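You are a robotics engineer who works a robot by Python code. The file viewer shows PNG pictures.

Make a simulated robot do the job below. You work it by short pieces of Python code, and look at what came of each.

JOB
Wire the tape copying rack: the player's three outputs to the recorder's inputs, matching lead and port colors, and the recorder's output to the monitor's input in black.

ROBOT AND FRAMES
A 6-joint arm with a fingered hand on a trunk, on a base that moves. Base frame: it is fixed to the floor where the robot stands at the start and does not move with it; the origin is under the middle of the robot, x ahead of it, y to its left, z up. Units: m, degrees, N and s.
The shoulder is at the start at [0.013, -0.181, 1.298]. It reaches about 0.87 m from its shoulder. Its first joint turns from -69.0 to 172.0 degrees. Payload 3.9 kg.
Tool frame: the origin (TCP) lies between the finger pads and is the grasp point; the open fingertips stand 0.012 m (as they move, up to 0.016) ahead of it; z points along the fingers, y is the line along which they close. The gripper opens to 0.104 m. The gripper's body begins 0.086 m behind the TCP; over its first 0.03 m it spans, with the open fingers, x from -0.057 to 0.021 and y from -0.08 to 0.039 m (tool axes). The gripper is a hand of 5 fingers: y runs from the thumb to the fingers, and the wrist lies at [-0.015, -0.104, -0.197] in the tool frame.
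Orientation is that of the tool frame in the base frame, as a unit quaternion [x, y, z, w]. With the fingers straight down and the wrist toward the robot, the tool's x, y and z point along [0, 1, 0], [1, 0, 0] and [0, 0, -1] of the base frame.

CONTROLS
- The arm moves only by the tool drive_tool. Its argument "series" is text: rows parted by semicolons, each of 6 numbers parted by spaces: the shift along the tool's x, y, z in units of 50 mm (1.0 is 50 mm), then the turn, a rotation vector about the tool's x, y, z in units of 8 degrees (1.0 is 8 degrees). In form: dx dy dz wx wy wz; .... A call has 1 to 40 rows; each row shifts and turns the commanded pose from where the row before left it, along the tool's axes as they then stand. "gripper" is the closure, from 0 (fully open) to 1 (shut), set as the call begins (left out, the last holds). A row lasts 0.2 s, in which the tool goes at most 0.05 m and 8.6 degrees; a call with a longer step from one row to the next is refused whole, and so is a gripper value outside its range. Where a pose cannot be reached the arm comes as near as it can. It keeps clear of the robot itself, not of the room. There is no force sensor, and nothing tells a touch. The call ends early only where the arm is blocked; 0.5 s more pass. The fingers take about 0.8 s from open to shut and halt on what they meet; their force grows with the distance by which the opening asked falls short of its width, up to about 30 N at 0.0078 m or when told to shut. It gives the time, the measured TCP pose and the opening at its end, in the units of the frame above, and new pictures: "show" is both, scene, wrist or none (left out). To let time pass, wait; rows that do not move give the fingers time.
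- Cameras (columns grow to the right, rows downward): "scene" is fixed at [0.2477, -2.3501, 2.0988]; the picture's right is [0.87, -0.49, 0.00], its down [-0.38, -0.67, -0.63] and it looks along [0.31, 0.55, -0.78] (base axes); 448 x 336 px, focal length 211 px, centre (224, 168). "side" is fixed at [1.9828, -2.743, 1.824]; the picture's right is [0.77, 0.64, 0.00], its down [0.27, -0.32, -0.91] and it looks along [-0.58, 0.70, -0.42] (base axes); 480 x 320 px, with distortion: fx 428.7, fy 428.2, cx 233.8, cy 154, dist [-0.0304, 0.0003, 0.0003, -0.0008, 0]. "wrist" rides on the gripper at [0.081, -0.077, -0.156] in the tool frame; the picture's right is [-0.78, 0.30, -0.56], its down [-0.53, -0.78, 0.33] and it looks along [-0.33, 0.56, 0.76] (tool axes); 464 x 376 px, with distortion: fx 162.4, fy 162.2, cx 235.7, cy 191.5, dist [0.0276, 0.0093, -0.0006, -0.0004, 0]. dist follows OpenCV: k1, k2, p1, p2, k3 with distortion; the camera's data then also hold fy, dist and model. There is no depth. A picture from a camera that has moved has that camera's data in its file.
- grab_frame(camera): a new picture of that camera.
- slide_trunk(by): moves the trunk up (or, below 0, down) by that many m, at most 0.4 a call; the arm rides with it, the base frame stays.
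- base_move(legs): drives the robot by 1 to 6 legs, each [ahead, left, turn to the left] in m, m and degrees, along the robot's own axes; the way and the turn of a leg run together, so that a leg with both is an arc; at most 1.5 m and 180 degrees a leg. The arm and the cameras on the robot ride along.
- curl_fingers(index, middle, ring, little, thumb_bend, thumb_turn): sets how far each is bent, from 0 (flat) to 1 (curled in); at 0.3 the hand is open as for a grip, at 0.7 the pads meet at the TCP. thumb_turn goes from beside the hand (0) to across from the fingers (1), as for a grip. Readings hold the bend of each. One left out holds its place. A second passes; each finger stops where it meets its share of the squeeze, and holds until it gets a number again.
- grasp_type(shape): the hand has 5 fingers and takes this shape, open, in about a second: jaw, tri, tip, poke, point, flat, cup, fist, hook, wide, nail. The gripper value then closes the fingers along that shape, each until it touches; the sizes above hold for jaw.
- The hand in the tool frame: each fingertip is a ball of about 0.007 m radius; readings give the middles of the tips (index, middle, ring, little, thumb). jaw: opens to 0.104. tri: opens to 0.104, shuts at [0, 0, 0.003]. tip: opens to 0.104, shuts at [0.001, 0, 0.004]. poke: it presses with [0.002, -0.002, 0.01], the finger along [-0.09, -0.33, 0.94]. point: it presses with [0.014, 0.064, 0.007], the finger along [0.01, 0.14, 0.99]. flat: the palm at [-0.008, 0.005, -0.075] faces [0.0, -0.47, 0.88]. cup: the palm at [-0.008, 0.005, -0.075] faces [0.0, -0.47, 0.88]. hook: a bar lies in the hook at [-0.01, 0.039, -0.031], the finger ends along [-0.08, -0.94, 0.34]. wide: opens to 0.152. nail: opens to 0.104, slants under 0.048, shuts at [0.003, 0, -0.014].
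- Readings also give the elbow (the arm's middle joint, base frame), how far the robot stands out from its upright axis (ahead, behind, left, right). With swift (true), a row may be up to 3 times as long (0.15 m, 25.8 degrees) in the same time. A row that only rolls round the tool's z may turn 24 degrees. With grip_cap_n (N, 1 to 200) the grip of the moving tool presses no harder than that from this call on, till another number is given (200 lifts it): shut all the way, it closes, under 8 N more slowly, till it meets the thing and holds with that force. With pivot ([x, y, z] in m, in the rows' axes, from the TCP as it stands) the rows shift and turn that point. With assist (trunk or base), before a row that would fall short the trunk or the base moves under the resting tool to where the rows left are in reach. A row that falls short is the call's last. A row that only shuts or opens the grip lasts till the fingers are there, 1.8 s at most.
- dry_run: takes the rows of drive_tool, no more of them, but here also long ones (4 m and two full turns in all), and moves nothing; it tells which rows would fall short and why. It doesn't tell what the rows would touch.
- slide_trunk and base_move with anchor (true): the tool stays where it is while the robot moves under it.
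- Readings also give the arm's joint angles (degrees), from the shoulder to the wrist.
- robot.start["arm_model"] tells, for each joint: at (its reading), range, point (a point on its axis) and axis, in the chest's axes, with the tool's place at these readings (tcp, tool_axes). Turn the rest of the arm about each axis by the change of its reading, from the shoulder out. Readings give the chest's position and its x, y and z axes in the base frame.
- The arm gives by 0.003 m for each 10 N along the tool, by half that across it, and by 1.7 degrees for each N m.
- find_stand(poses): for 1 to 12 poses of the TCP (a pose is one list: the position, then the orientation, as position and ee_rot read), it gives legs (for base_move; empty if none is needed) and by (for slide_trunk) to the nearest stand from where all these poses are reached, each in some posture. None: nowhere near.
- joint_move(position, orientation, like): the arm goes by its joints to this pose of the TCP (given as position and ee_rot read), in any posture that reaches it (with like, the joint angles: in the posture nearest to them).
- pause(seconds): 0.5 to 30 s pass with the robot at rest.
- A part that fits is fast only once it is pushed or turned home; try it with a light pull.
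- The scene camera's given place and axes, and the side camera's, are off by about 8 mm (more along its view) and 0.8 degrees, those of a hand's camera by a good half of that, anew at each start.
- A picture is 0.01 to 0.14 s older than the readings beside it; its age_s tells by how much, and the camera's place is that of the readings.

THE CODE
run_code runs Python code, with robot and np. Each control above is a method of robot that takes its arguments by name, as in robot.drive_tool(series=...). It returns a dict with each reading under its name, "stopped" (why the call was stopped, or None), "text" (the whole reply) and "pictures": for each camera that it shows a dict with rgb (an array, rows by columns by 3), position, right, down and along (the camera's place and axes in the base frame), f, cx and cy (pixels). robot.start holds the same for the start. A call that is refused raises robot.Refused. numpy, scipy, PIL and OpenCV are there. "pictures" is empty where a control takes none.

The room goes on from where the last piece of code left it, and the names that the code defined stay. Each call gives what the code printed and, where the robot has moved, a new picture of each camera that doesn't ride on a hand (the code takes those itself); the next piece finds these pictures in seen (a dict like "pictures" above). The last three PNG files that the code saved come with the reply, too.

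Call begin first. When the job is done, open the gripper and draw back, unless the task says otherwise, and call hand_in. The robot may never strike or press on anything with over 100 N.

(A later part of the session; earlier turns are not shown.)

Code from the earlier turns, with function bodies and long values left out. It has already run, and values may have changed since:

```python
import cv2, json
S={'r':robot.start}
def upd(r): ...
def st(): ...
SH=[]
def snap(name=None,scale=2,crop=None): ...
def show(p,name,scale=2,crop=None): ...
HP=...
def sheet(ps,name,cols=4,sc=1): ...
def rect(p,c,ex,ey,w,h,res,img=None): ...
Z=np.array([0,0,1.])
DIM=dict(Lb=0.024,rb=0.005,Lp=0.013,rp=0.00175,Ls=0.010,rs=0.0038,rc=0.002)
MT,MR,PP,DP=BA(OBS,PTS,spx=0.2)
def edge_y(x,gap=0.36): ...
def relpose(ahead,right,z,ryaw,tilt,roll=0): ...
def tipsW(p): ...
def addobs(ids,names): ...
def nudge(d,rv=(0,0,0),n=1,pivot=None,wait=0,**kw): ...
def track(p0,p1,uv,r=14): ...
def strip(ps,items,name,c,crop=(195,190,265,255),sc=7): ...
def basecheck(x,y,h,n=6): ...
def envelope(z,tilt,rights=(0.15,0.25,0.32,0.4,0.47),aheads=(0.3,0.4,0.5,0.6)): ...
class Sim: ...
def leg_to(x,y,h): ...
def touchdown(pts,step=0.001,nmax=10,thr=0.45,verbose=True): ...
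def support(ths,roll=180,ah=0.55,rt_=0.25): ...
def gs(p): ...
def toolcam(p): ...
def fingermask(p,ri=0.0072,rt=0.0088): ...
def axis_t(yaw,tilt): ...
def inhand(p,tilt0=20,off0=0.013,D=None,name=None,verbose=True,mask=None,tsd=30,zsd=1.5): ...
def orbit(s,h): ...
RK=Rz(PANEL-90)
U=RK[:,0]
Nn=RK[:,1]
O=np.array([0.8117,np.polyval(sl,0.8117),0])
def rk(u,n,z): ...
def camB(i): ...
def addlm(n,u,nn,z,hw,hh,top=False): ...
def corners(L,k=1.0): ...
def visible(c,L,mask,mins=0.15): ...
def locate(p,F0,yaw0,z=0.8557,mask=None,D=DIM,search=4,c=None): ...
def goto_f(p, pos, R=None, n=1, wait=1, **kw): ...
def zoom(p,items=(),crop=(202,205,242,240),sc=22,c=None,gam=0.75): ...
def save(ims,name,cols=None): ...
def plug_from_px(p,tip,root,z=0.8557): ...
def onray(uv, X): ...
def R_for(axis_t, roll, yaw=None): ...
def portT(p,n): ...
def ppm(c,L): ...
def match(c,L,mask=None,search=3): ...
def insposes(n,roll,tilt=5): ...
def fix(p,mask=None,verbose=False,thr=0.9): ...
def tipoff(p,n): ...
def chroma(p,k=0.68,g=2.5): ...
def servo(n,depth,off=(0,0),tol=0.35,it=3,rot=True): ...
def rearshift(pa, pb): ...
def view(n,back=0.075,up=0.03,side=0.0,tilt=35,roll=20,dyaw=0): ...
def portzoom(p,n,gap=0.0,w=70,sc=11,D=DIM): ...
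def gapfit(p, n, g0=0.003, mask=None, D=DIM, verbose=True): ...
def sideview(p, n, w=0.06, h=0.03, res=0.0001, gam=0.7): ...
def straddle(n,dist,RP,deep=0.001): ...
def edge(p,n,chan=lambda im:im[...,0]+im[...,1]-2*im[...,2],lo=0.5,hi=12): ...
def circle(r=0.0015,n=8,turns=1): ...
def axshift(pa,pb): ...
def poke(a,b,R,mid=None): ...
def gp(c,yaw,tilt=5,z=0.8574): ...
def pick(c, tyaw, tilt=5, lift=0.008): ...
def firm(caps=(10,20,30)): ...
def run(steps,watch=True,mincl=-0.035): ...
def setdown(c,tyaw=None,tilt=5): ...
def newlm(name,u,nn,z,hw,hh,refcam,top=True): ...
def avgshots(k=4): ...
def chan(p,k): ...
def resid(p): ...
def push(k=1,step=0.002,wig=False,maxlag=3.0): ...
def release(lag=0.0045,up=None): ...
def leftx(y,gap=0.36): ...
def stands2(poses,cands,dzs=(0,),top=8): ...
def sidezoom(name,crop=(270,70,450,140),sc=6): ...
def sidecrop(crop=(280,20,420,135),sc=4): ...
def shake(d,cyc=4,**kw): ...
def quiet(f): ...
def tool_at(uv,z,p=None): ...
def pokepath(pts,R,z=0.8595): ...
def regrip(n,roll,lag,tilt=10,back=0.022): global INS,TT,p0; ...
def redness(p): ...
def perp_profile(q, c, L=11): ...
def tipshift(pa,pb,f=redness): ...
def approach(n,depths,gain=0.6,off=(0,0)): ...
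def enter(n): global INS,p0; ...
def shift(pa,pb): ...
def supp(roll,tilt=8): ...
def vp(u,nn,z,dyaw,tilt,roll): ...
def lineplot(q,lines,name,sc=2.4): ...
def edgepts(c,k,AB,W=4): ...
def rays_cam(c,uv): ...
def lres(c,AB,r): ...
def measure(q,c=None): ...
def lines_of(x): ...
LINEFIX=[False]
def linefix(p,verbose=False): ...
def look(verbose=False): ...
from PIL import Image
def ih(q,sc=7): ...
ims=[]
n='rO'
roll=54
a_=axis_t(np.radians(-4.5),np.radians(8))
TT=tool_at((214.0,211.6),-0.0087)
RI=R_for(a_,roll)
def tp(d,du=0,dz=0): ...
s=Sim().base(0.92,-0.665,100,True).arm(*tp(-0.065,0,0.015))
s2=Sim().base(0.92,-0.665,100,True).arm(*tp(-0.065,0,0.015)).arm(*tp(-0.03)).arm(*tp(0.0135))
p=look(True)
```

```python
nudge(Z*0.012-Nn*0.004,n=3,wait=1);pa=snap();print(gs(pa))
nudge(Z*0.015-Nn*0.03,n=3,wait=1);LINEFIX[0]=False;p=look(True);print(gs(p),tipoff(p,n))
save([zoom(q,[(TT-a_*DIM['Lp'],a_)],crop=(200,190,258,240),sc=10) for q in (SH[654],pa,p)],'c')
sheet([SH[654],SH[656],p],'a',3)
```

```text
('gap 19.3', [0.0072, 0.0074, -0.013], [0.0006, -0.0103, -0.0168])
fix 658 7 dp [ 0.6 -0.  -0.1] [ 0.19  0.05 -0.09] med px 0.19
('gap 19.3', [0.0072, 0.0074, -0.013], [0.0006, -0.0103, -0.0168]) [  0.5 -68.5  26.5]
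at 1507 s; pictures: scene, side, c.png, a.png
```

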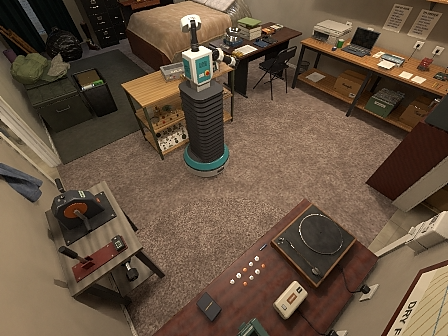

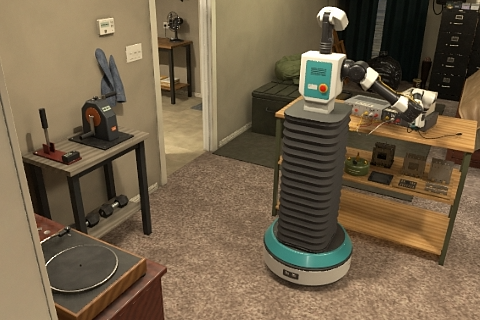

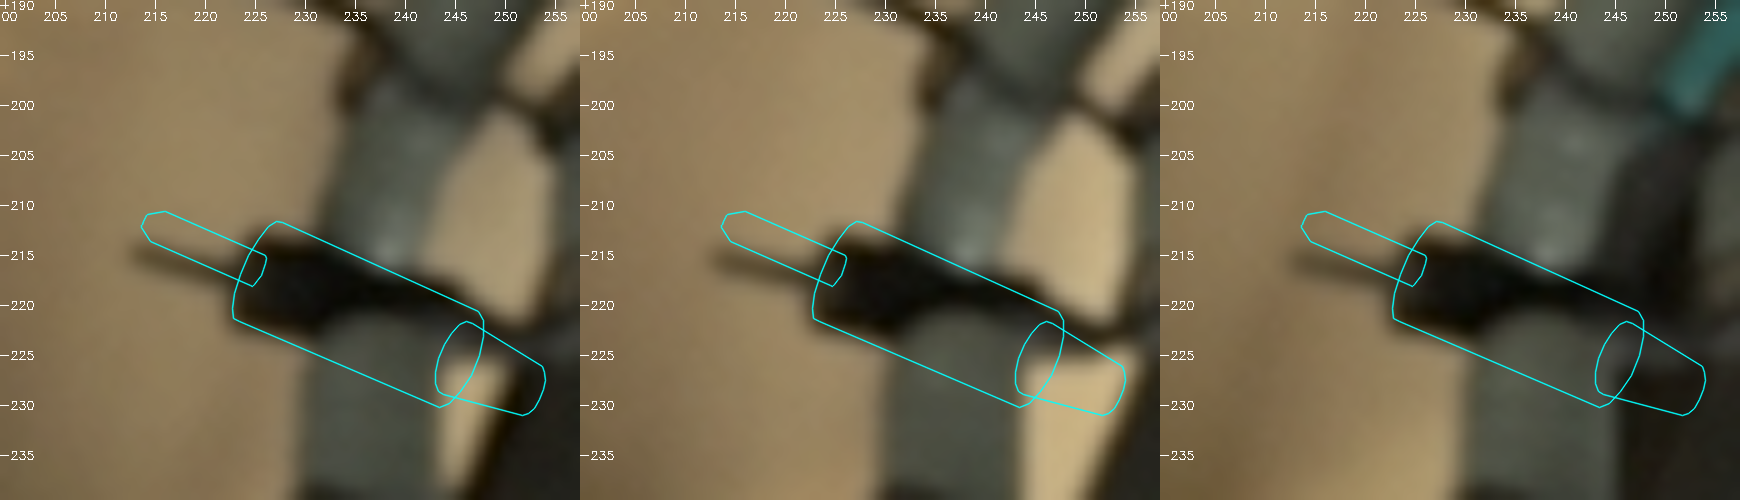

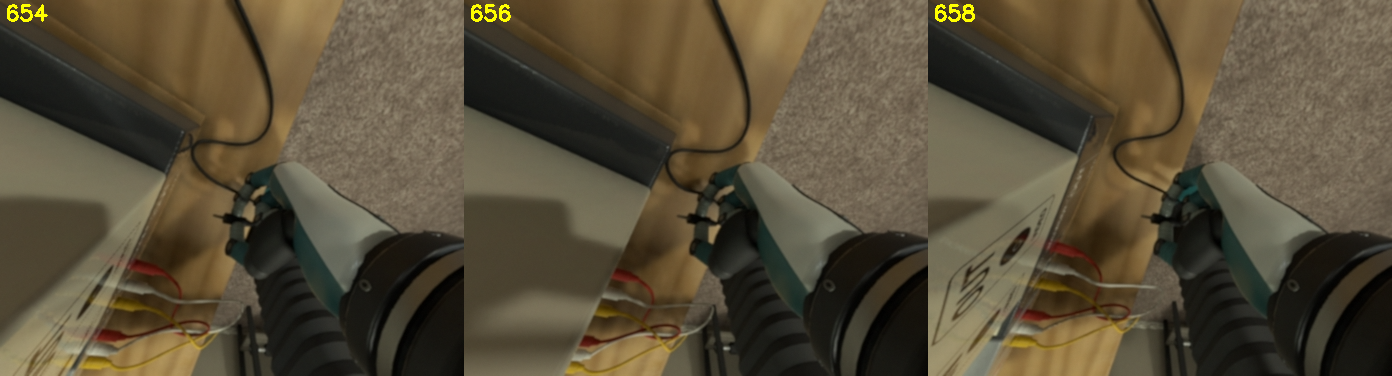

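```python
nudge(Nn*0.02-Z*0.005,n=3,wait=1)
qs=[]
for c_ in (10,7,5):
    upd(robot.drive_tool(series='0 0 0 0 0 0;0 0 0 0 0 0;0 0 0 0 0 0',gripper=1,grip_cap_n=c_));q=snap();qs.append(q);print(c_,gs(q))
save([zoom(q,[(TT-a_*DIM['Lp'],a_)],crop=(200,190,258,240),sc=10) for q in qs],'c')
```

```text
10 ('gap 21.0', [0.0024, 0.0084, -0.0119], [0.0013, -0.0123, -0.015])
7 ('gap 20.2', [0.004, 0.0077, -0.0134], [0.0013, -0.0123, -0.015])
5 ('gap 20.7', [0.004, 0.0077, -0.0134], [0.0001, -0.0126, -0.0152])
at 1511 s; pictures: scene, side, c.png
```

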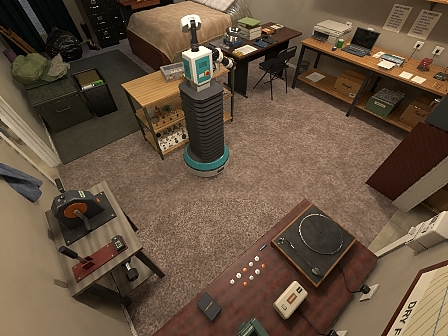

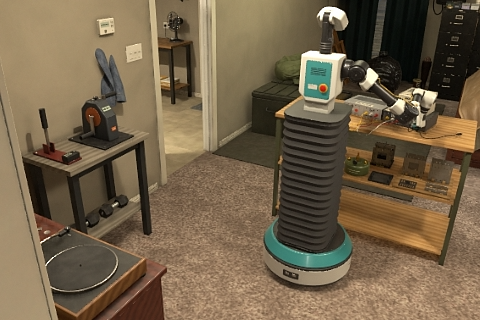

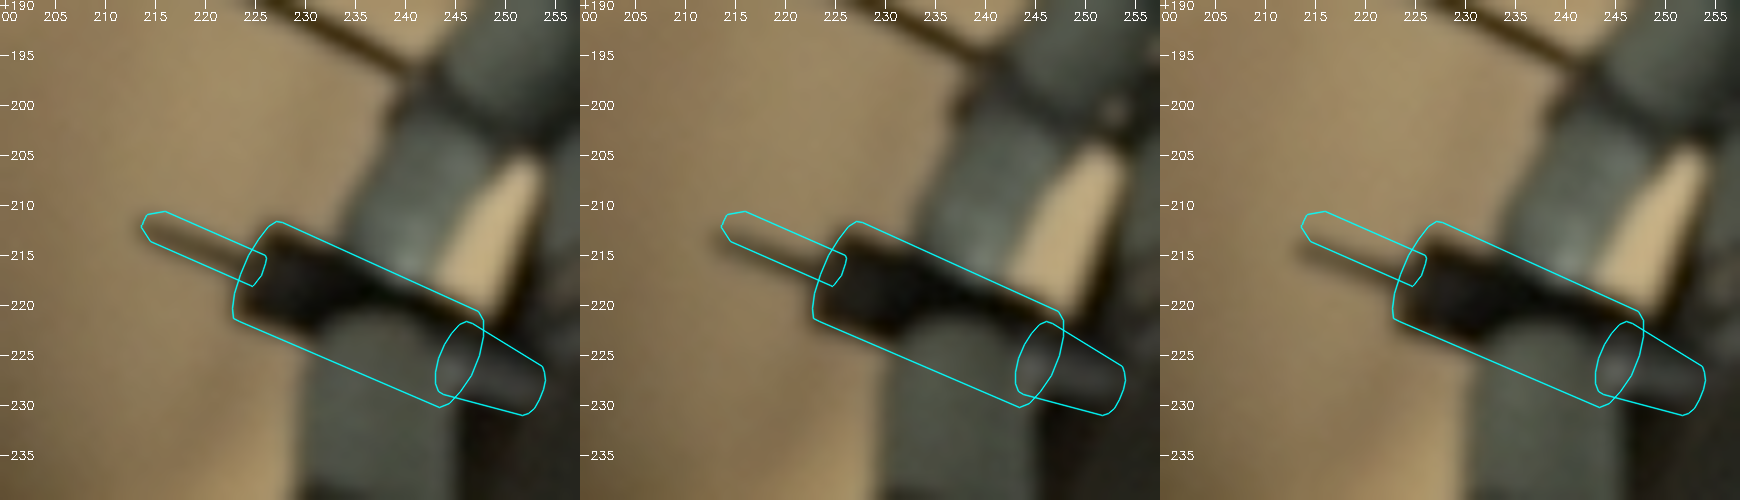

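```python
qs=[]
for c_ in (10,14):
    upd(robot.drive_tool(series='0 0 0 0 0 0;0 0 0 0 0 0;0 0 0 0 0 0',gripper=1,grip_cap_n=c_));q=snap();qs.append(q);print(c_,gs(q))
nudge(-Nn*0.035+Z*0.03,n=4,wait=1);q=look(True);qs.append(q);print(gs(q),tipoff(q,n))
save([zoom(q,[(TT-a_*DIM['Lp'],a_)],crop=(200,190,258,240),sc=10) for q in qs],'c')
s=Sim().base(0.91,-0.76,100,True).arm(*vp(0.48,-0.10,0.99,0,20,42)).arm(*vp(0.485,-0.11,1.07,0,25,28)).base(0.91,-0.85,100).arm(*vp(0.48,-0.20,0.99,0,20,42)).arm(*vp(0.477,-0.20,0.93,0,12,54)).base(0.91,-0.76,100).base(0.92,-0.665,100,True)
print(s.ok)
```

```text
10 ('gap 20.5', [0.004, 0.0077, -0.0134], [0.0009, -0.0124, -0.0162])
14 ('gap 21.2', [0.0059, 0.0072, -0.0129], [-0.0007, -0.0129, -0.0148])
fix 664 11 dp [-0.7 -0.6 -0.4] [ 0.06 -0.1  -0.1 ] med px 0.09
('gap 20.8', [0.0051, 0.008, -0.0126], [-0.0007, -0.0117, -0.0161]) [  0.3 -83.5  52.3]
anch m 14 cl 0.036 [  28   42   74   55 -101  105] tcp [ 1.273 -0.198  0.939] base [  0.91  -0.76 100.  ] gap 0.491 ahead/right [0.49 0.46]
arm m 15 cl 0.038 [ 20  44  93  43 -96 118] tcp [ 1.275 -0.184  0.978] base [  0.91  -0.76 100.  ] gap 0.491 ahead/right [0.5  0.46]
arm m 5 cl 0.068 [  24   42  104   28 -110  120] tcp [ 1.283 -0.193  1.057] base [  0.91  -0.76 100.  ] gap 0.491 ahead/right [0.49 0.47]
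base m 5 cl 0.086 [  24   42  104   28 -110  120] tcp [ 1.283 -0.283  1.057] base [  0.91  -0.85 100.  ] gap 0.58 ahead/right [0.49 0.47]
arm m 7 cl 0.122 [ 18  45  96  45 -96 121] tcp [ 1.269 -0.284  0.978] base [  0.91  -0.85 100.  ] gap 0.58 ahead/right [0.5  0.45]
arm m 20 cl 0.078 [ 21  43  80  56 -92 107] tcp [ 1.264 -0.286  0.92 ] base [  0.91  -0.85 100.  ] gap 0.58 ahead/right [0.49 0.45]
base m 23 cl 0.035 [ 21  43  80  56 -92 107] tcp [ 1.264 -0.196  0.92 ] base [  0.91  -0.76 100.  ] gap 0.491 ahead/right [0.49 0.45]
anch m 24 cl 0.035 [-12  68 106  76 -68 125] tcp [ 1.264 -0.196  0.92 ] base [  0.92   -0.665 100.   ] gap 0.399 ahead/right [0.4  0.42]
True
at 1515 s; pictures: scene, side, c.png
```

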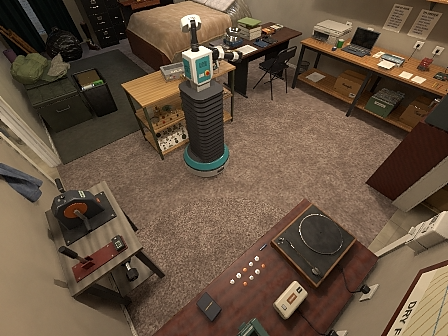

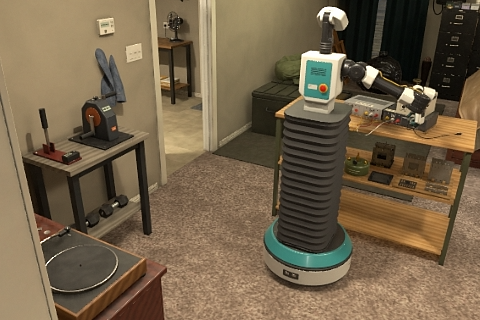

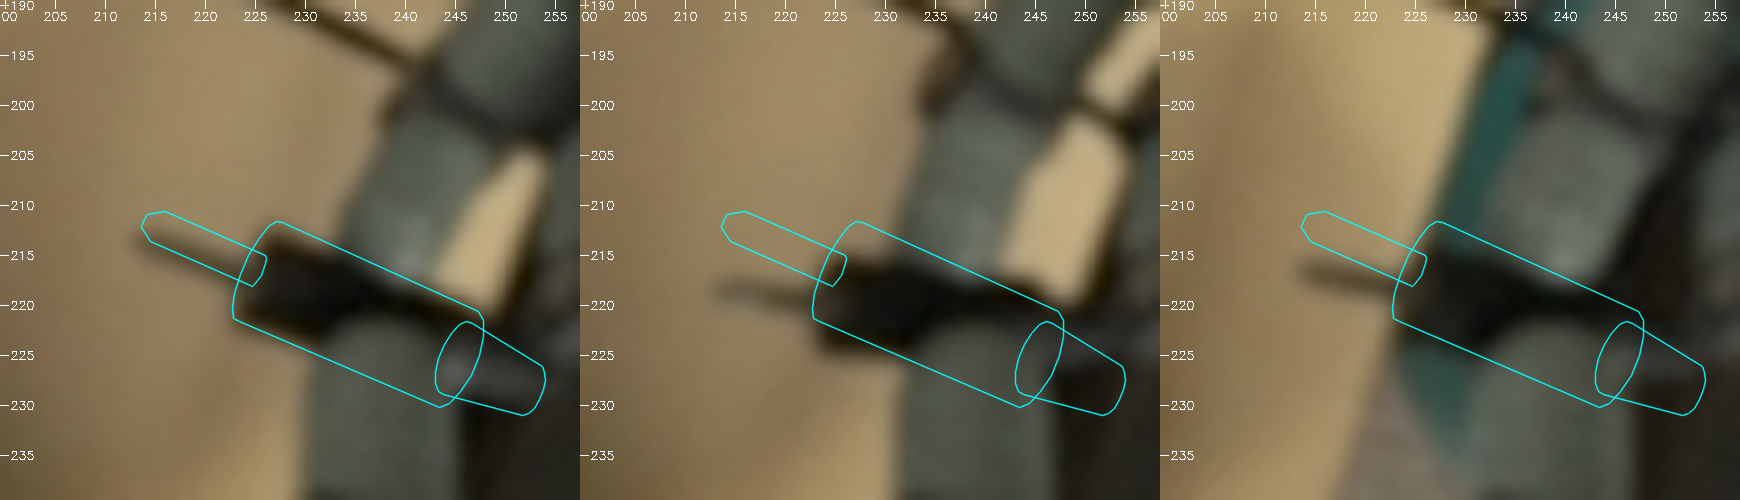

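```python
upd(robot.drive_tool(series='0 0 0 0 0 0;0 0 0 0 0 0;0 0 0 0 0 0',gripper=1,grip_cap_n=10));q=snap();print(gs(q))
Image.fromarray(zoom(q,[(TT-a_*DIM['Lp'],a_)],crop=(200,190,258,240),sc=12)).save('c.png')
n='mI'
for roll in (0,15,30):
    a2=axis_t(np.radians(-7),np.radians(8));R2=R_for(a2,roll)
    poses=[(PP[n]+Nn*d-R2@TT,R2) for d in (0.0135,-0.04)]
    print('roll',roll)
    cands=[(bx,edge_y(bx,g),h) for bx in (0.55,0.6,0.65,0.7,0.75,0.8) for g in (0.36,0.40,0.45) for h in (85,95,105)]
    stands2(poses,cands,dzs=(0,0.05),top=5)
```

```text
('gap 20.1', [0.0038, 0.0077, -0.0135], [-0.0007, -0.0117, -0.0161])
roll 0
(23, 95, 0.65, -0.671, 0.05, [[45, 26, 42, -19, -82, 92], [30, 31, 65, -11, -92, 92]], 0.061)
(23, 85, 0.7, -0.663, 0.05, [[51, 11, 39, -30, -82, 93], [37, 13, 62, -26, -92, 88]], 0.061)
(20, 105, 0.65, -0.712, 0.05, [[45, 36, 35, -12, -79, 94], [24, 42, 63, 0, -92, 99]], 0.061)
(20, 85, 0.8, -0.686, 0.05, [[51, 1, 40, -37, -87, 99], [38, 1, 63, -37, -95, 92]], 0.061)
(19, 105, 0.65, -0.671, 0, [[30, 44, 64, -1, -96, 95], [-47, 112, 93, 69, -63, 147]], 0.061)
roll 15
(22, 105, 0.65, -0.671, 0.05, [[32, 46, 54, 15, -90, 93], [9, 57, 77, 33, -93, 107]], 0.068)
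(20, 95, 0.65, -0.671, 0.05, [[52, 30, 35, -3, -83, 85], [33, 36, 64, 8, -95, 90]], 0.068)
(18, 105, 0.65, -0.671, 0, [[33, 48, 60, 17, -97, 92], [-40, 108, 87, 83, -58, 131]], 0.068)
(18, 85, 0.7, -0.663, 0.05, [[55, 15, 36, -13, -85, 87], [40, 18, 62, -8, -97, 86]], 0.068)
(17, 105, 0.7, -0.663, 0.05, [[25, 44, 69, 17, -97, 100], [5, 56, 88, 34, -98, 115]], 0.068)
roll 30
(26, 105, 0.65, -0.671, 0.05, [[41, 48, 41, 28, -89, 84], [11, 62, 70, 52, -89, 101]], 0.075)
(19, 105, 0.7, -0.663, 0.05, [[27, 50, 64, 36, -96, 98], [2, 65, 84, 57, -89, 114]], 0.075)
(19, 105, 0.7, -0.703, 0.05, [[45, 42, 41, 21, -90, 88], [21, 52, 70, 41, -96, 102]], 0.075)
(18, 105, 0.65, -0.671, 0, [[41, 51, 49, 30, -97, 86], [-43, 110, 76, 111, -52, 108]], 0.075)
(15, 105, 0.75, -0.654, 0.05, [[20, 49, 77, 38, -100, 108], [-3, 65, 95, 57, -90, 123]], 0.075)
at 1519 s; pictures: scene, side, c.png
```

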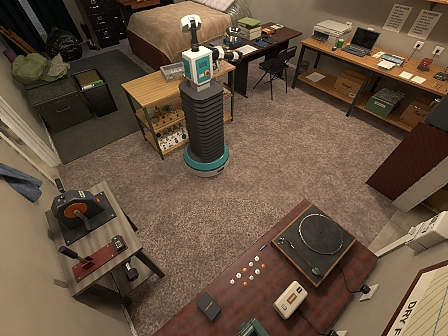

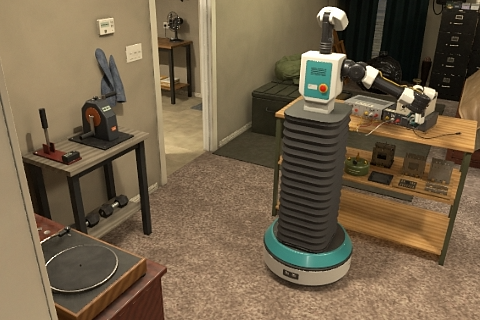

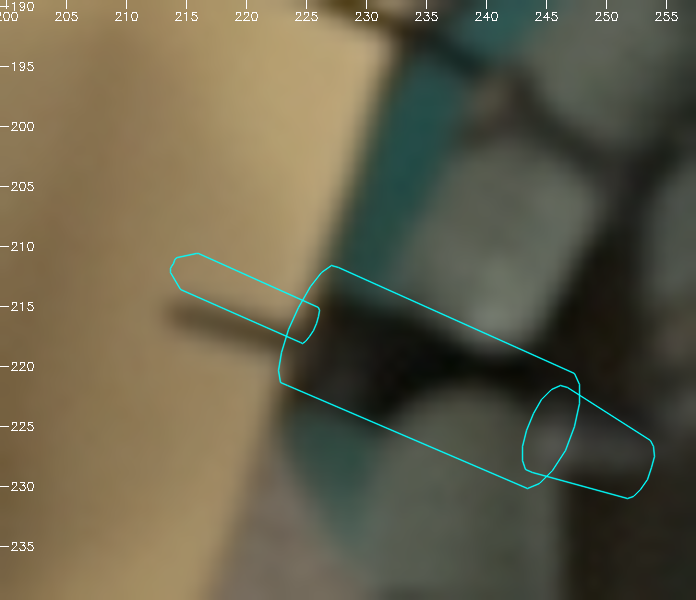

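```python
s=Sim().base(0.89,-0.755,100,True)
assert s.ok
run(s.steps)
upd(robot.slide_trunk(by=0.05));st();print(S['r']['chest position'],S['r']['trunk travel left (down, up)'])
roll=10
a2=axis_t(np.radians(-8),np.radians(8));RI=R_for(a2,roll);TT=tool_at((213.3,215.3),-0.0087);print(TT)
s=Sim().base(0.80,-0.755,100,True).arm(*vp(0.47,-0.10,1.0,-3,14,30)).base(0.72,-0.745,100,True).arm(*vp(0.44,-0.09,1.0,-5,14,12)).base(0.65,-0.70,98,True).arm(*tp(-0.05,0,0.003)).base(0.65,-0.673,97,True)
print(s.ok)
s2=Sim();s2.__dict__.update(s.__dict__);s2.steps=list(s.steps);s2.arm(*tp(-0.017)).arm(*tp(0.0135)).arm(*vp(0.387,-0.022,0.992,0,10,roll)).arm(*vp(0.387,-0.016,0.992,0,10,roll)).arm(*vp(0.387,-0.02,1.015,0,10,roll))
```

```text
anch m 15 cl 0.037 [  28   44   72   57 -100  103] tcp [ 1.273 -0.198  0.939] base [  0.89   -0.755 100.   ] gap 0.483 ahead/right [0.48 0.47]
base 1524.3 [1.2751, -0.1963, 0.9368] [0.8854, -0.7589, 99.8] gap 19.4 [  29   44    0   72   56 -101  104]
t 1525.5 pos [1.2726, -0.1965, 0.9861] q [0.695, 0.558, -0.279, -0.356] w 0.0031 J [29.3, 43.7, 0.0, 71.4, 55.3, -101.1, 103.3] elbow [1.2672, -0.531, 1.1506]
[0.8981, -0.7848, 1.3447] [-0.449, 0.008]
[ 0.0294 -0.0093 -0.0087]
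anch m 15 cl 0.06 [ 45  45  41  47 -97  82] tcp [ 1.273 -0.196  0.986] base [  0.8    -0.755 100.   ] gap 0.468 ahead/right [0.47 0.56]
arm m 18 cl 0.06 [ 25  43  74  31 -93 102] tcp [ 1.268 -0.185  0.986] base [  0.8    -0.755 100.   ] gap 0.468 ahead/right [0.48 0.56]
anch m 23 cl 0.069 [ 30  49  59  35 -86  91] tcp [ 1.268 -0.185  0.986] base [  0.72   -0.745 100.   ] gap 0.444 ahead/right [0.46 0.64]
arm m 25 cl 0.059 [ 29  39  67   8 -90  98] tcp [ 1.243 -0.173  0.985] base [  0.72   -0.745 100.   ] gap 0.444 ahead/right [0.47 0.61]
anch m 26 cl 0.059 [ 24  46  66  17 -85  95] tcp [ 1.243 -0.173  0.985] base [ 0.65 -0.7  98.  ] gap 0.388 ahead/right [0.44 0.66]
arm m 21 cl 0.048 [ 33  37  61   3 -94  92] tcp [ 1.196 -0.16   0.982] base [ 0.65 -0.7  98.  ] gap 0.388 ahead/right [0.46 0.62]
anch m 18 cl 0.047 [ 27  39  70   7 -97  94] tcp [ 1.196 -0.16   0.982] base [ 0.65  -0.673 97.   ] gap 0.362 ahead/right [0.44 0.6 ]
True
arm m 19 cl 0.015 [ 37  35  56   0 -91  91] tcp [ 1.198 -0.127  0.979] base [ 0.65  -0.673 97.   ] gap 0.362 ahead/right [0.47 0.61]
arm m 25 cl -0.015 [ 48  32  40  -6 -84  89] tcp [ 1.2   -0.097  0.979] base [ 0.65  -0.673 97.   ] gap 0.362 ahead/right [0.5  0.62]
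arm m 30 cl -0.014 [ 37  34  55   1 -84  85] tcp [ 1.195 -0.104  0.977] base [ 0.65  -0.673 97.   ] gap 0.362 ahead/right [0.5  0.61]
arm m 31 cl -0.014 [ 39  34  52   0 -83  85] tcp [ 1.195 -0.098  0.977] base [ 0.65  -0.673 97.   ] gap 0.362 ahead/right [0.5  0.61]
arm m 27 cl -0.013 [ 38  35  57   2 -88  84] tcp [ 1.195 -0.102  1.   ] base [ 0.65  -0.673 97.   ] gap 0.362 ahead/right [0.5  0.61]
at 1526 s; pictures: scene, side
```

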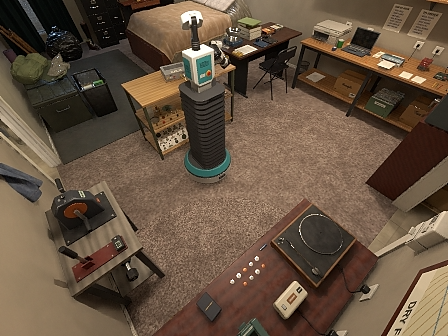

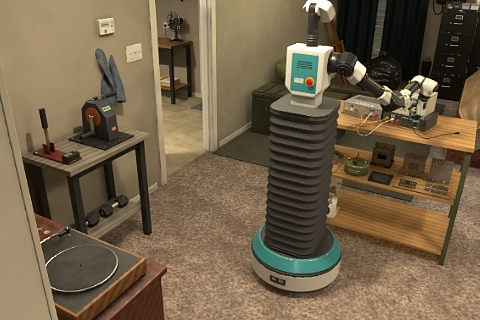

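```python
ps=run(s.steps)
p=look(True);print(tipoff(p,n),gs(p))
sheet(ps[1::2]+[p],'a',2);Image.fromarray(sidecrop((380,70,480,150),8)).save('b.png')
a_=axis_t(np.radians(-12),np.radians(8))
Image.fromarray(zoom(p,[(TT-a_*DIM['Lp'],a_)],crop=(190,190,258,240),sc=13)).save('c.png')
```

```text
base 1531.4 [1.2738, -0.1966, 0.9875] [0.8019, -0.7522, 100.0] gap 19.4 [ 42  46   0  46  50 -98  85]
off by 0.0030939517653071394 0.1491770409206839 time: 1533.9
position: [1.2672, -0.1876, 0.9875]
ee_rot: [0.736, 0.615, -0.083, -0.269]
gripper_width: 0.0031
shape: nail
bend: [0.75, 1.0, 1.0, 1.0, 0.5, 1.0]
fingertips: [[0.0038, 0.0077, -0.0135], [-0.0083, -0.0014, -0.0591], [-0.0246, -0.0054, -0.0651], [-0.0369, -0.0049, -0.0701], [-0.0007, -0.0117, -0.0161]]
joint angles: [24.4, 44.0, 0.0, 77.0, 31.6, -94.6, 103.5]
elbow: [1.1844, -0.5489, 1
arm 1533.9 [1.2672, -0.1876, 0.9875] [0.802, -0.7522, 100.0] gap 19.4 [ 24  44   0  77  32 -95 104]
base 1536.3 [1.2667, -0.1872, 0.9872] [0.7191, -0.7486, 99.8] gap 19.4 [ 30  49   0  61  35 -87  92]
arm 1537.6 [1.2412, -0.174, 0.986] [0.7192, -0.7486, 99.8] gap 19.4 [ 29  38   0  67   7 -90  98]
base 1540.4 [1.2429, -0.1743, 0.9848] [0.6517, -0.6966, 98.5] gap 19.4 [ 23  47   0  68  17 -86  96]
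arm 1541.6 [1.1961, -0.1599, 0.9808] [0.6517, -0.6965, 98.5] gap 19.4 [ 33  37   0  62   3 -95  92]
base 1543.0 [1.1973, -0.1644, 0.9825] [0.6444, -0.6785, 96.8] gap 19.4 [ 29  38   0  69   6 -97  93]
fix 674 9 dp [-0.  -1.1  1.4] [ 0.3  -0.14 -0.05] med px 0.09
[ -0.4 -52.1   3.4] ('gap 20.1', [0.0038, 0.0077, -0.0135], [-0.0007, -0.0117, -0.0161])
at 1545 s; pictures: scene, side, a.png, b.png, c.png
```

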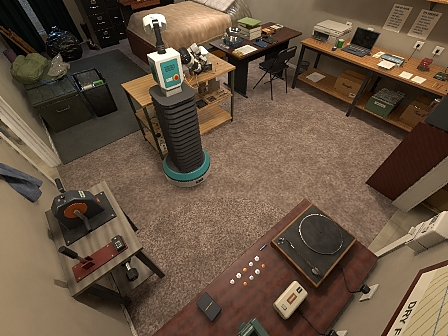

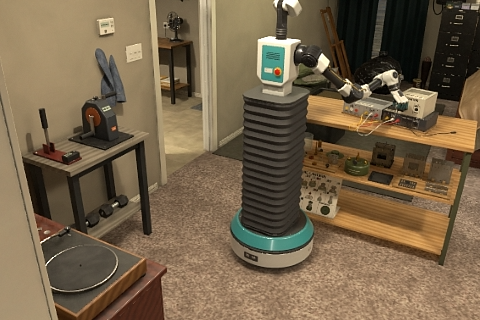

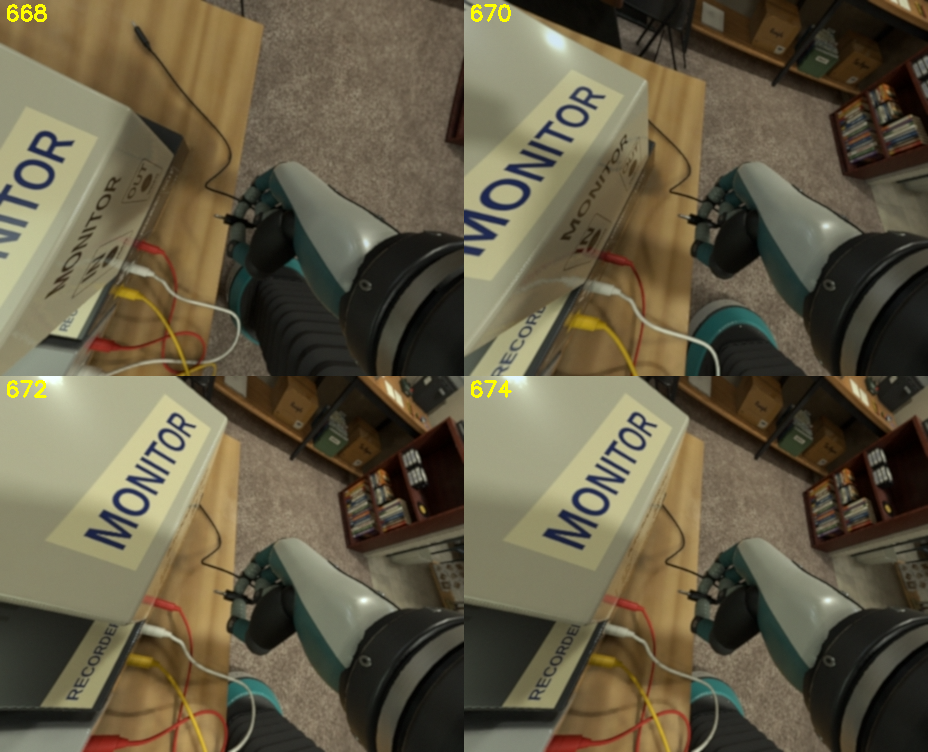

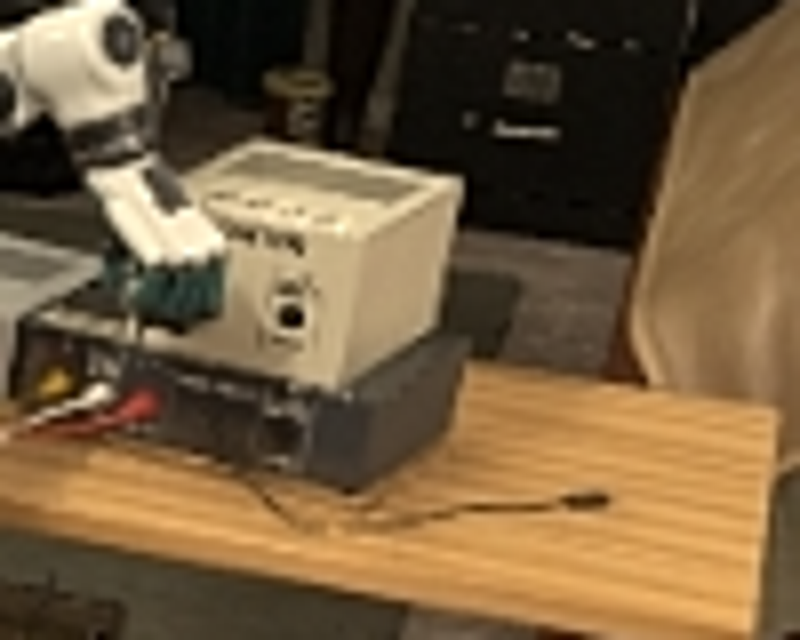

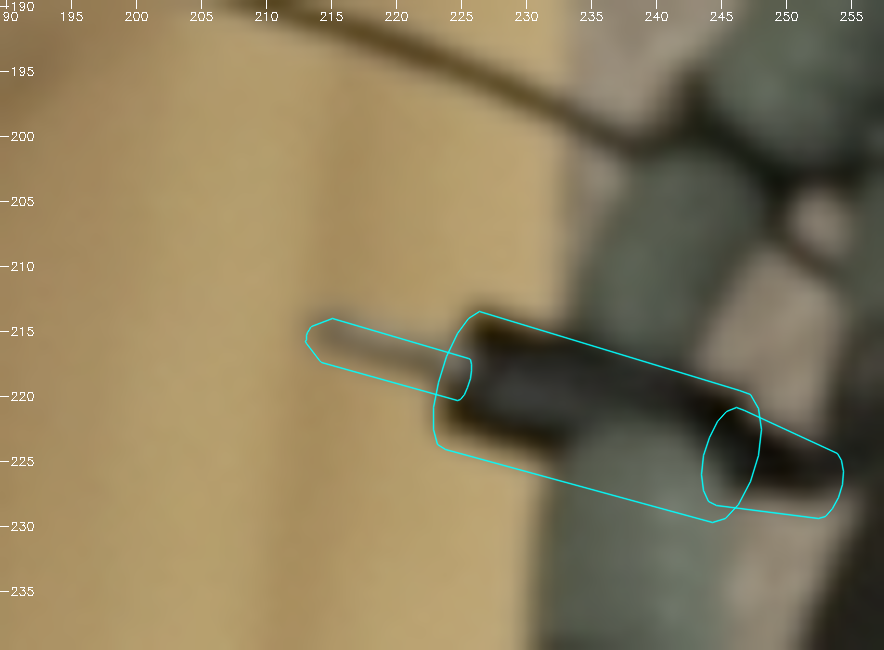

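```python
def strip(p,tip,ang,sc=24):
    # picture turned so that the plug's axis is horizontal
    c_,s_=np.cos(np.radians(ang)),np.sin(np.radians(ang))
    xs=np.arange(-4,46,1/sc);ys=np.arange(-9,9,1/sc);X,Y=np.meshgrid(xs,ys)
    im=cv2.remap(p['rgb'],(tip[0]+X*c_-Y*s_).astype('f4'),(tip[1]+X*s_+Y*c_).astype('f4'),cv2.INTER_CUBIC)
    im=(np.clip((im/255.)**0.7*1.15,0,1)*255).astype('u1')
    for x in range(0,46,5): cv2.line(im,((x+4)*sc,0),((x+4)*sc,20),(0,255,255));cv2.putText(im,str(x),((x+4)*sc+3,16),0,0.5,(0,255,255))
    return im
pc=SH[-1]
save([strip(SH[621],(214.0,211.0),23.5),strip(SH[640],(214.0,211.0),23.5),strip(pc,(213.4,214.8),15.5)],'a',1)
```

```text
at 1545 s; pictures: a.png
```

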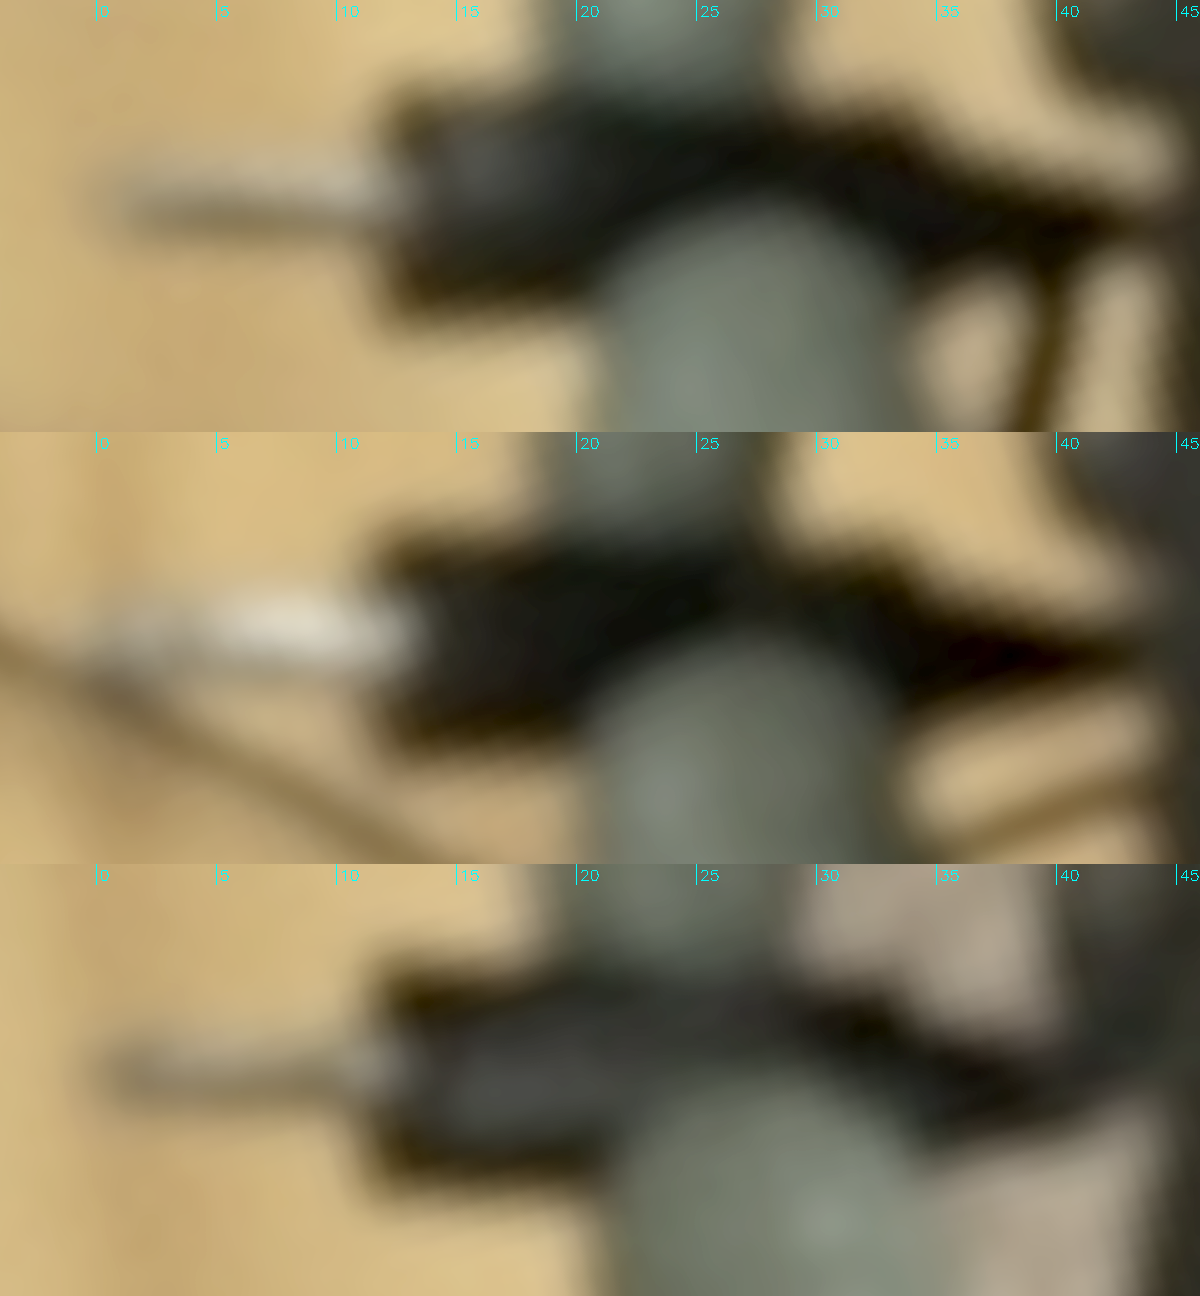

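```python
TT=tool_at((213.4,214.8),-0.0086);RI=R_for(axis_t(np.radians(-7.5),np.radians(9)),roll);print(TT)
p=servo(n,-0.024);pv=p
ims=[zoom(p,[(TT-a_*DIM['Lp'],a_)],crop=(190,190,258,240),sc=10)]
p=approach(n,[-0.017,-0.012]);ims.append(zoom(p,[(TT-a_*DIM['Lp'],a_)],crop=(190,190,258,240),sc=10))
save(ims,'c');show(p,'a');print(gs(p));print(np.round(HP,3))
```

```text
[ 0.0295 -0.0087 -0.0086]
  servo 675 9 [ -0.4 -23.9   0.9]
  servo 676 9 [  0.2 -23.7  -0.6]
  servo 677 9 [  0.4 -24.1   0.1]
678 9 [  0.  -16.7  -0.5]
679 9 [  0.2 -12.7   0.8]
('gap 20.2', [0.0038, 0.0077, -0.0135], [0.0008, -0.0121, -0.0161])
[[ 0.     0.     0.     0.03 ]
 [ 0.     0.03  -0.04   0.035]
 [ 0.    -0.04  -0.04   0.03 ]
 [-0.03   0.01  -0.06   0.035]
 [-0.015 -0.03  -0.1    0.055]
 [-0.015 -0.07  -0.15   0.05 ]
 [ 0.081 -0.077 -0.156  0.035]
 [-0.015 -0.104 -0.197  0.06 ]]
at 1554 s; pictures: scene, side, c.png, a.png
```

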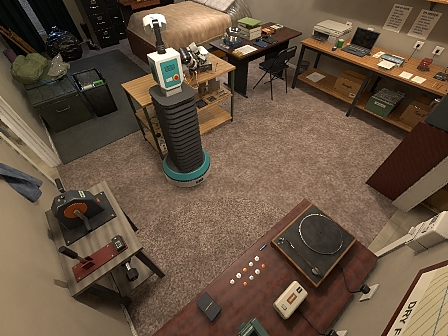

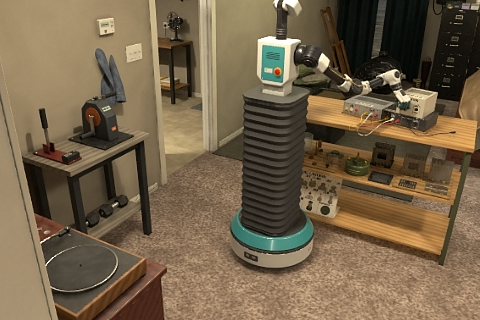

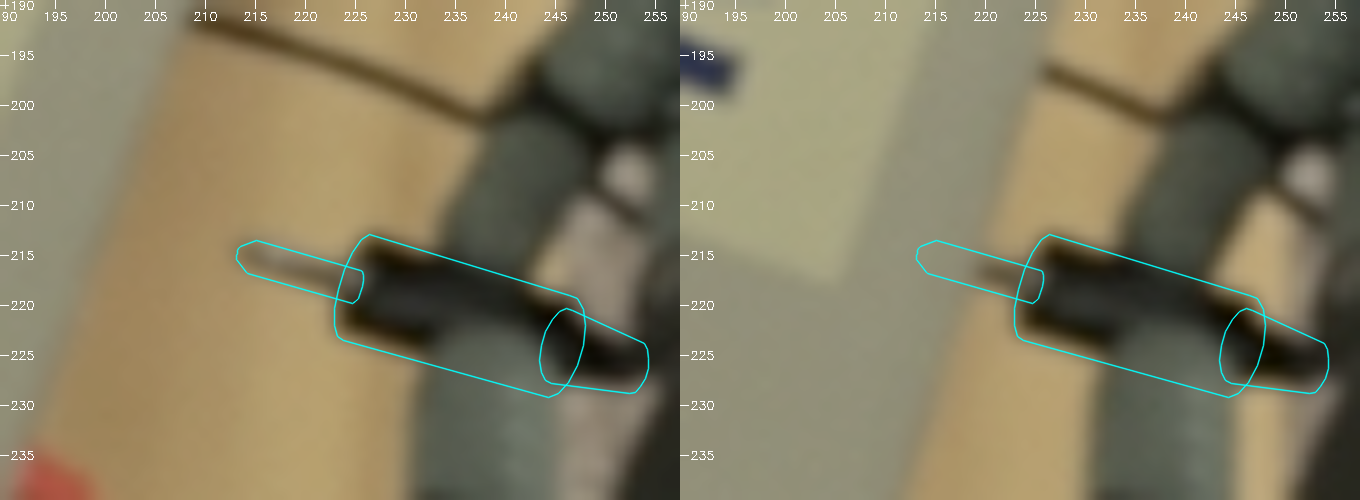

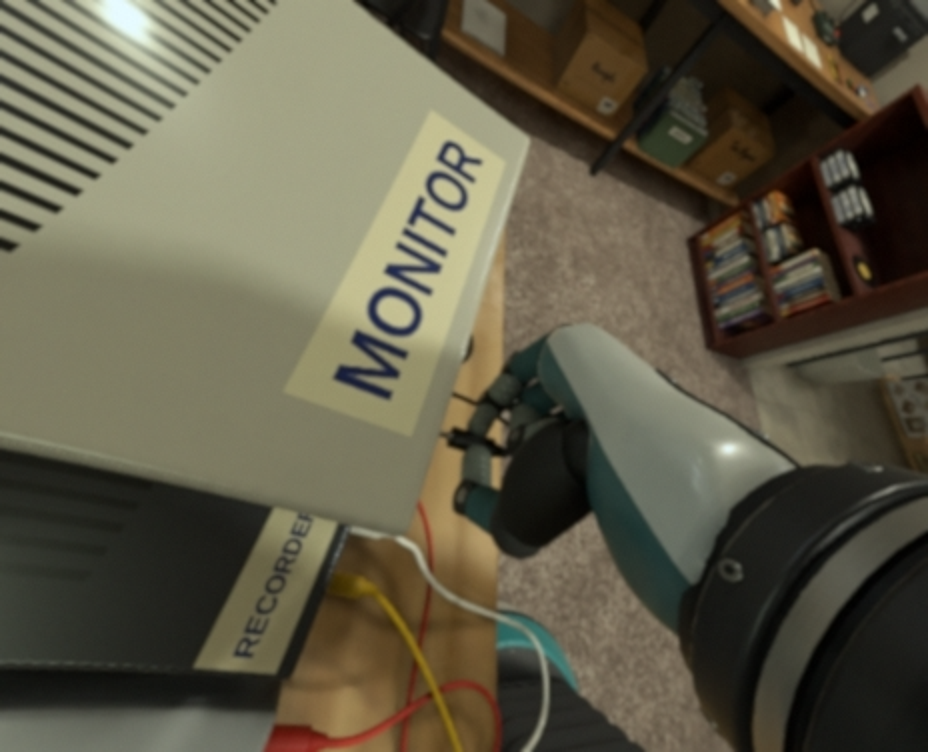

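```python
ims=[]
for i in (645,647,648,668):
    q=SH[i]
    if 'fix' not in q: fix(q,verbose=True)
    im=rect(q['fix'],PP['mI'],U,Z,0.04,0.04,0.0001).astype(float)/255;im=(np.clip(im/np.percentile(im,98),0,1)**0.8*255).astype('u1')
    cv2.circle(im,(200,200),20,(0,255,255),1);cv2.circle(im,(200,200),95,(0,255,255),1);cv2.putText(im,str(i),(5,20),0,0.6,(0,255,255))
    ims.append(im)
save(ims,'a');print(PP['mI'],(PP['mI']-O)@RK)
```

```text
fix 645 13 dp [-0.3 -0.5 -0. ] [-0.02 -0.14 -0.02] med px 0.05
fix 647 16 dp [-0.7 -0.3  1.6] [ 0.06 -0.01 -0.02] med px 0.12
fix 648 10 dp [-1.3 -0.7 -0.3] [ 0.03 -0.06  0.02] med px 0.09
fix 668 10 dp [-1.  -0.7 -0.3] [ 0.03  0.11 -0.06] med px 0.09
[ 1.1981 -0.0813  0.9922] [ 0.3872 -0.      0.9922]
at 1554 s; pictures: a.png
```

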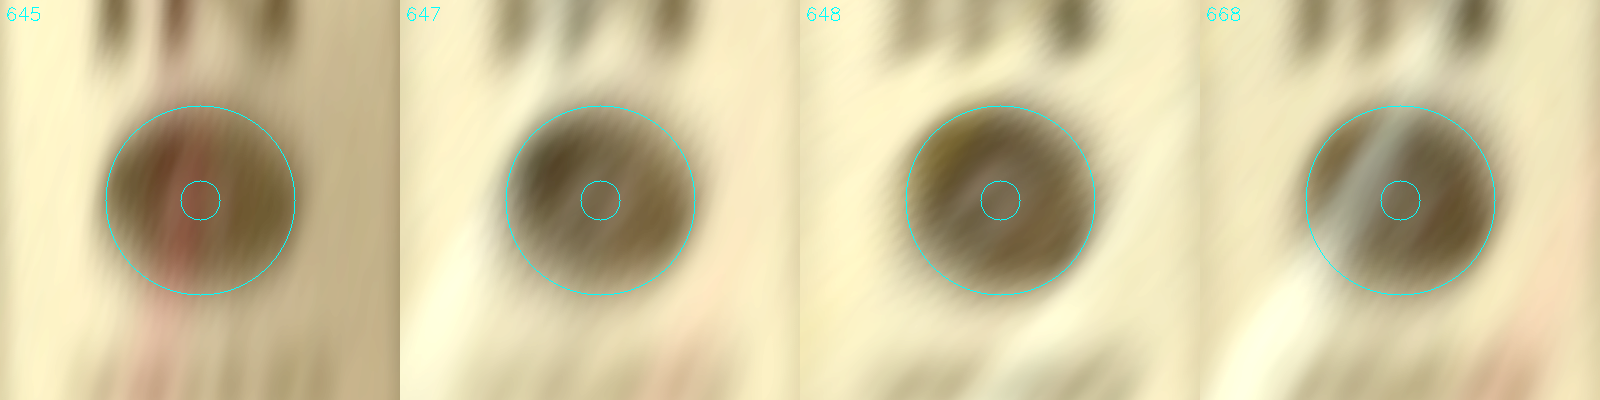

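```python
p=approach(n,[-0.008,-0.005,-0.0025],off=(0.0003,0.0004))
pm=p
p=enter(n)
save([zoom(q,[(TT-a_*DIM['Lp'],a_)],crop=(215,190,265,240),sc=10) for q in (pm,SH[-2],p)],'c');show(p,'a');print(gs(p))
```

```text
680 9 [ 0.3 -7.9  0.1]
681 9 [ 0.4 -5.   0.2]
682 9 [ 0.2 -2.1  0.6]
683 9 cmd -0.4 tip [0.4 0.  0.4] lag -0.4 plug shift px  gap 20.2
684 9 cmd 1.3 tip [-0.2  1.3  0.2] lag -0.0 plug shift px  gap 21.2
685 9 cmd 3.0 tip [0.7 2.6 0.2] lag 0.4 plug shift px  gap 20.4
686 9 cmd 4.7 tip [0.8 4.1 0.2] lag 0.6 plug shift px  gap 21.4
687 9 cmd 6.4 tip [1.2 4.4 0. ] lag 2.0 plug shift px  gap 21.5
688 9 cmd 8.1 tip [ 1.5  5.3 -0.6] lag 2.8 plug shift px  gap 20.2
('gap 20.2', [0.0041, 0.0067, -0.0128], [-0.0026, -0.0123, -0.0148])
at 1565 s; pictures: scene, side, c.png, a.png
```

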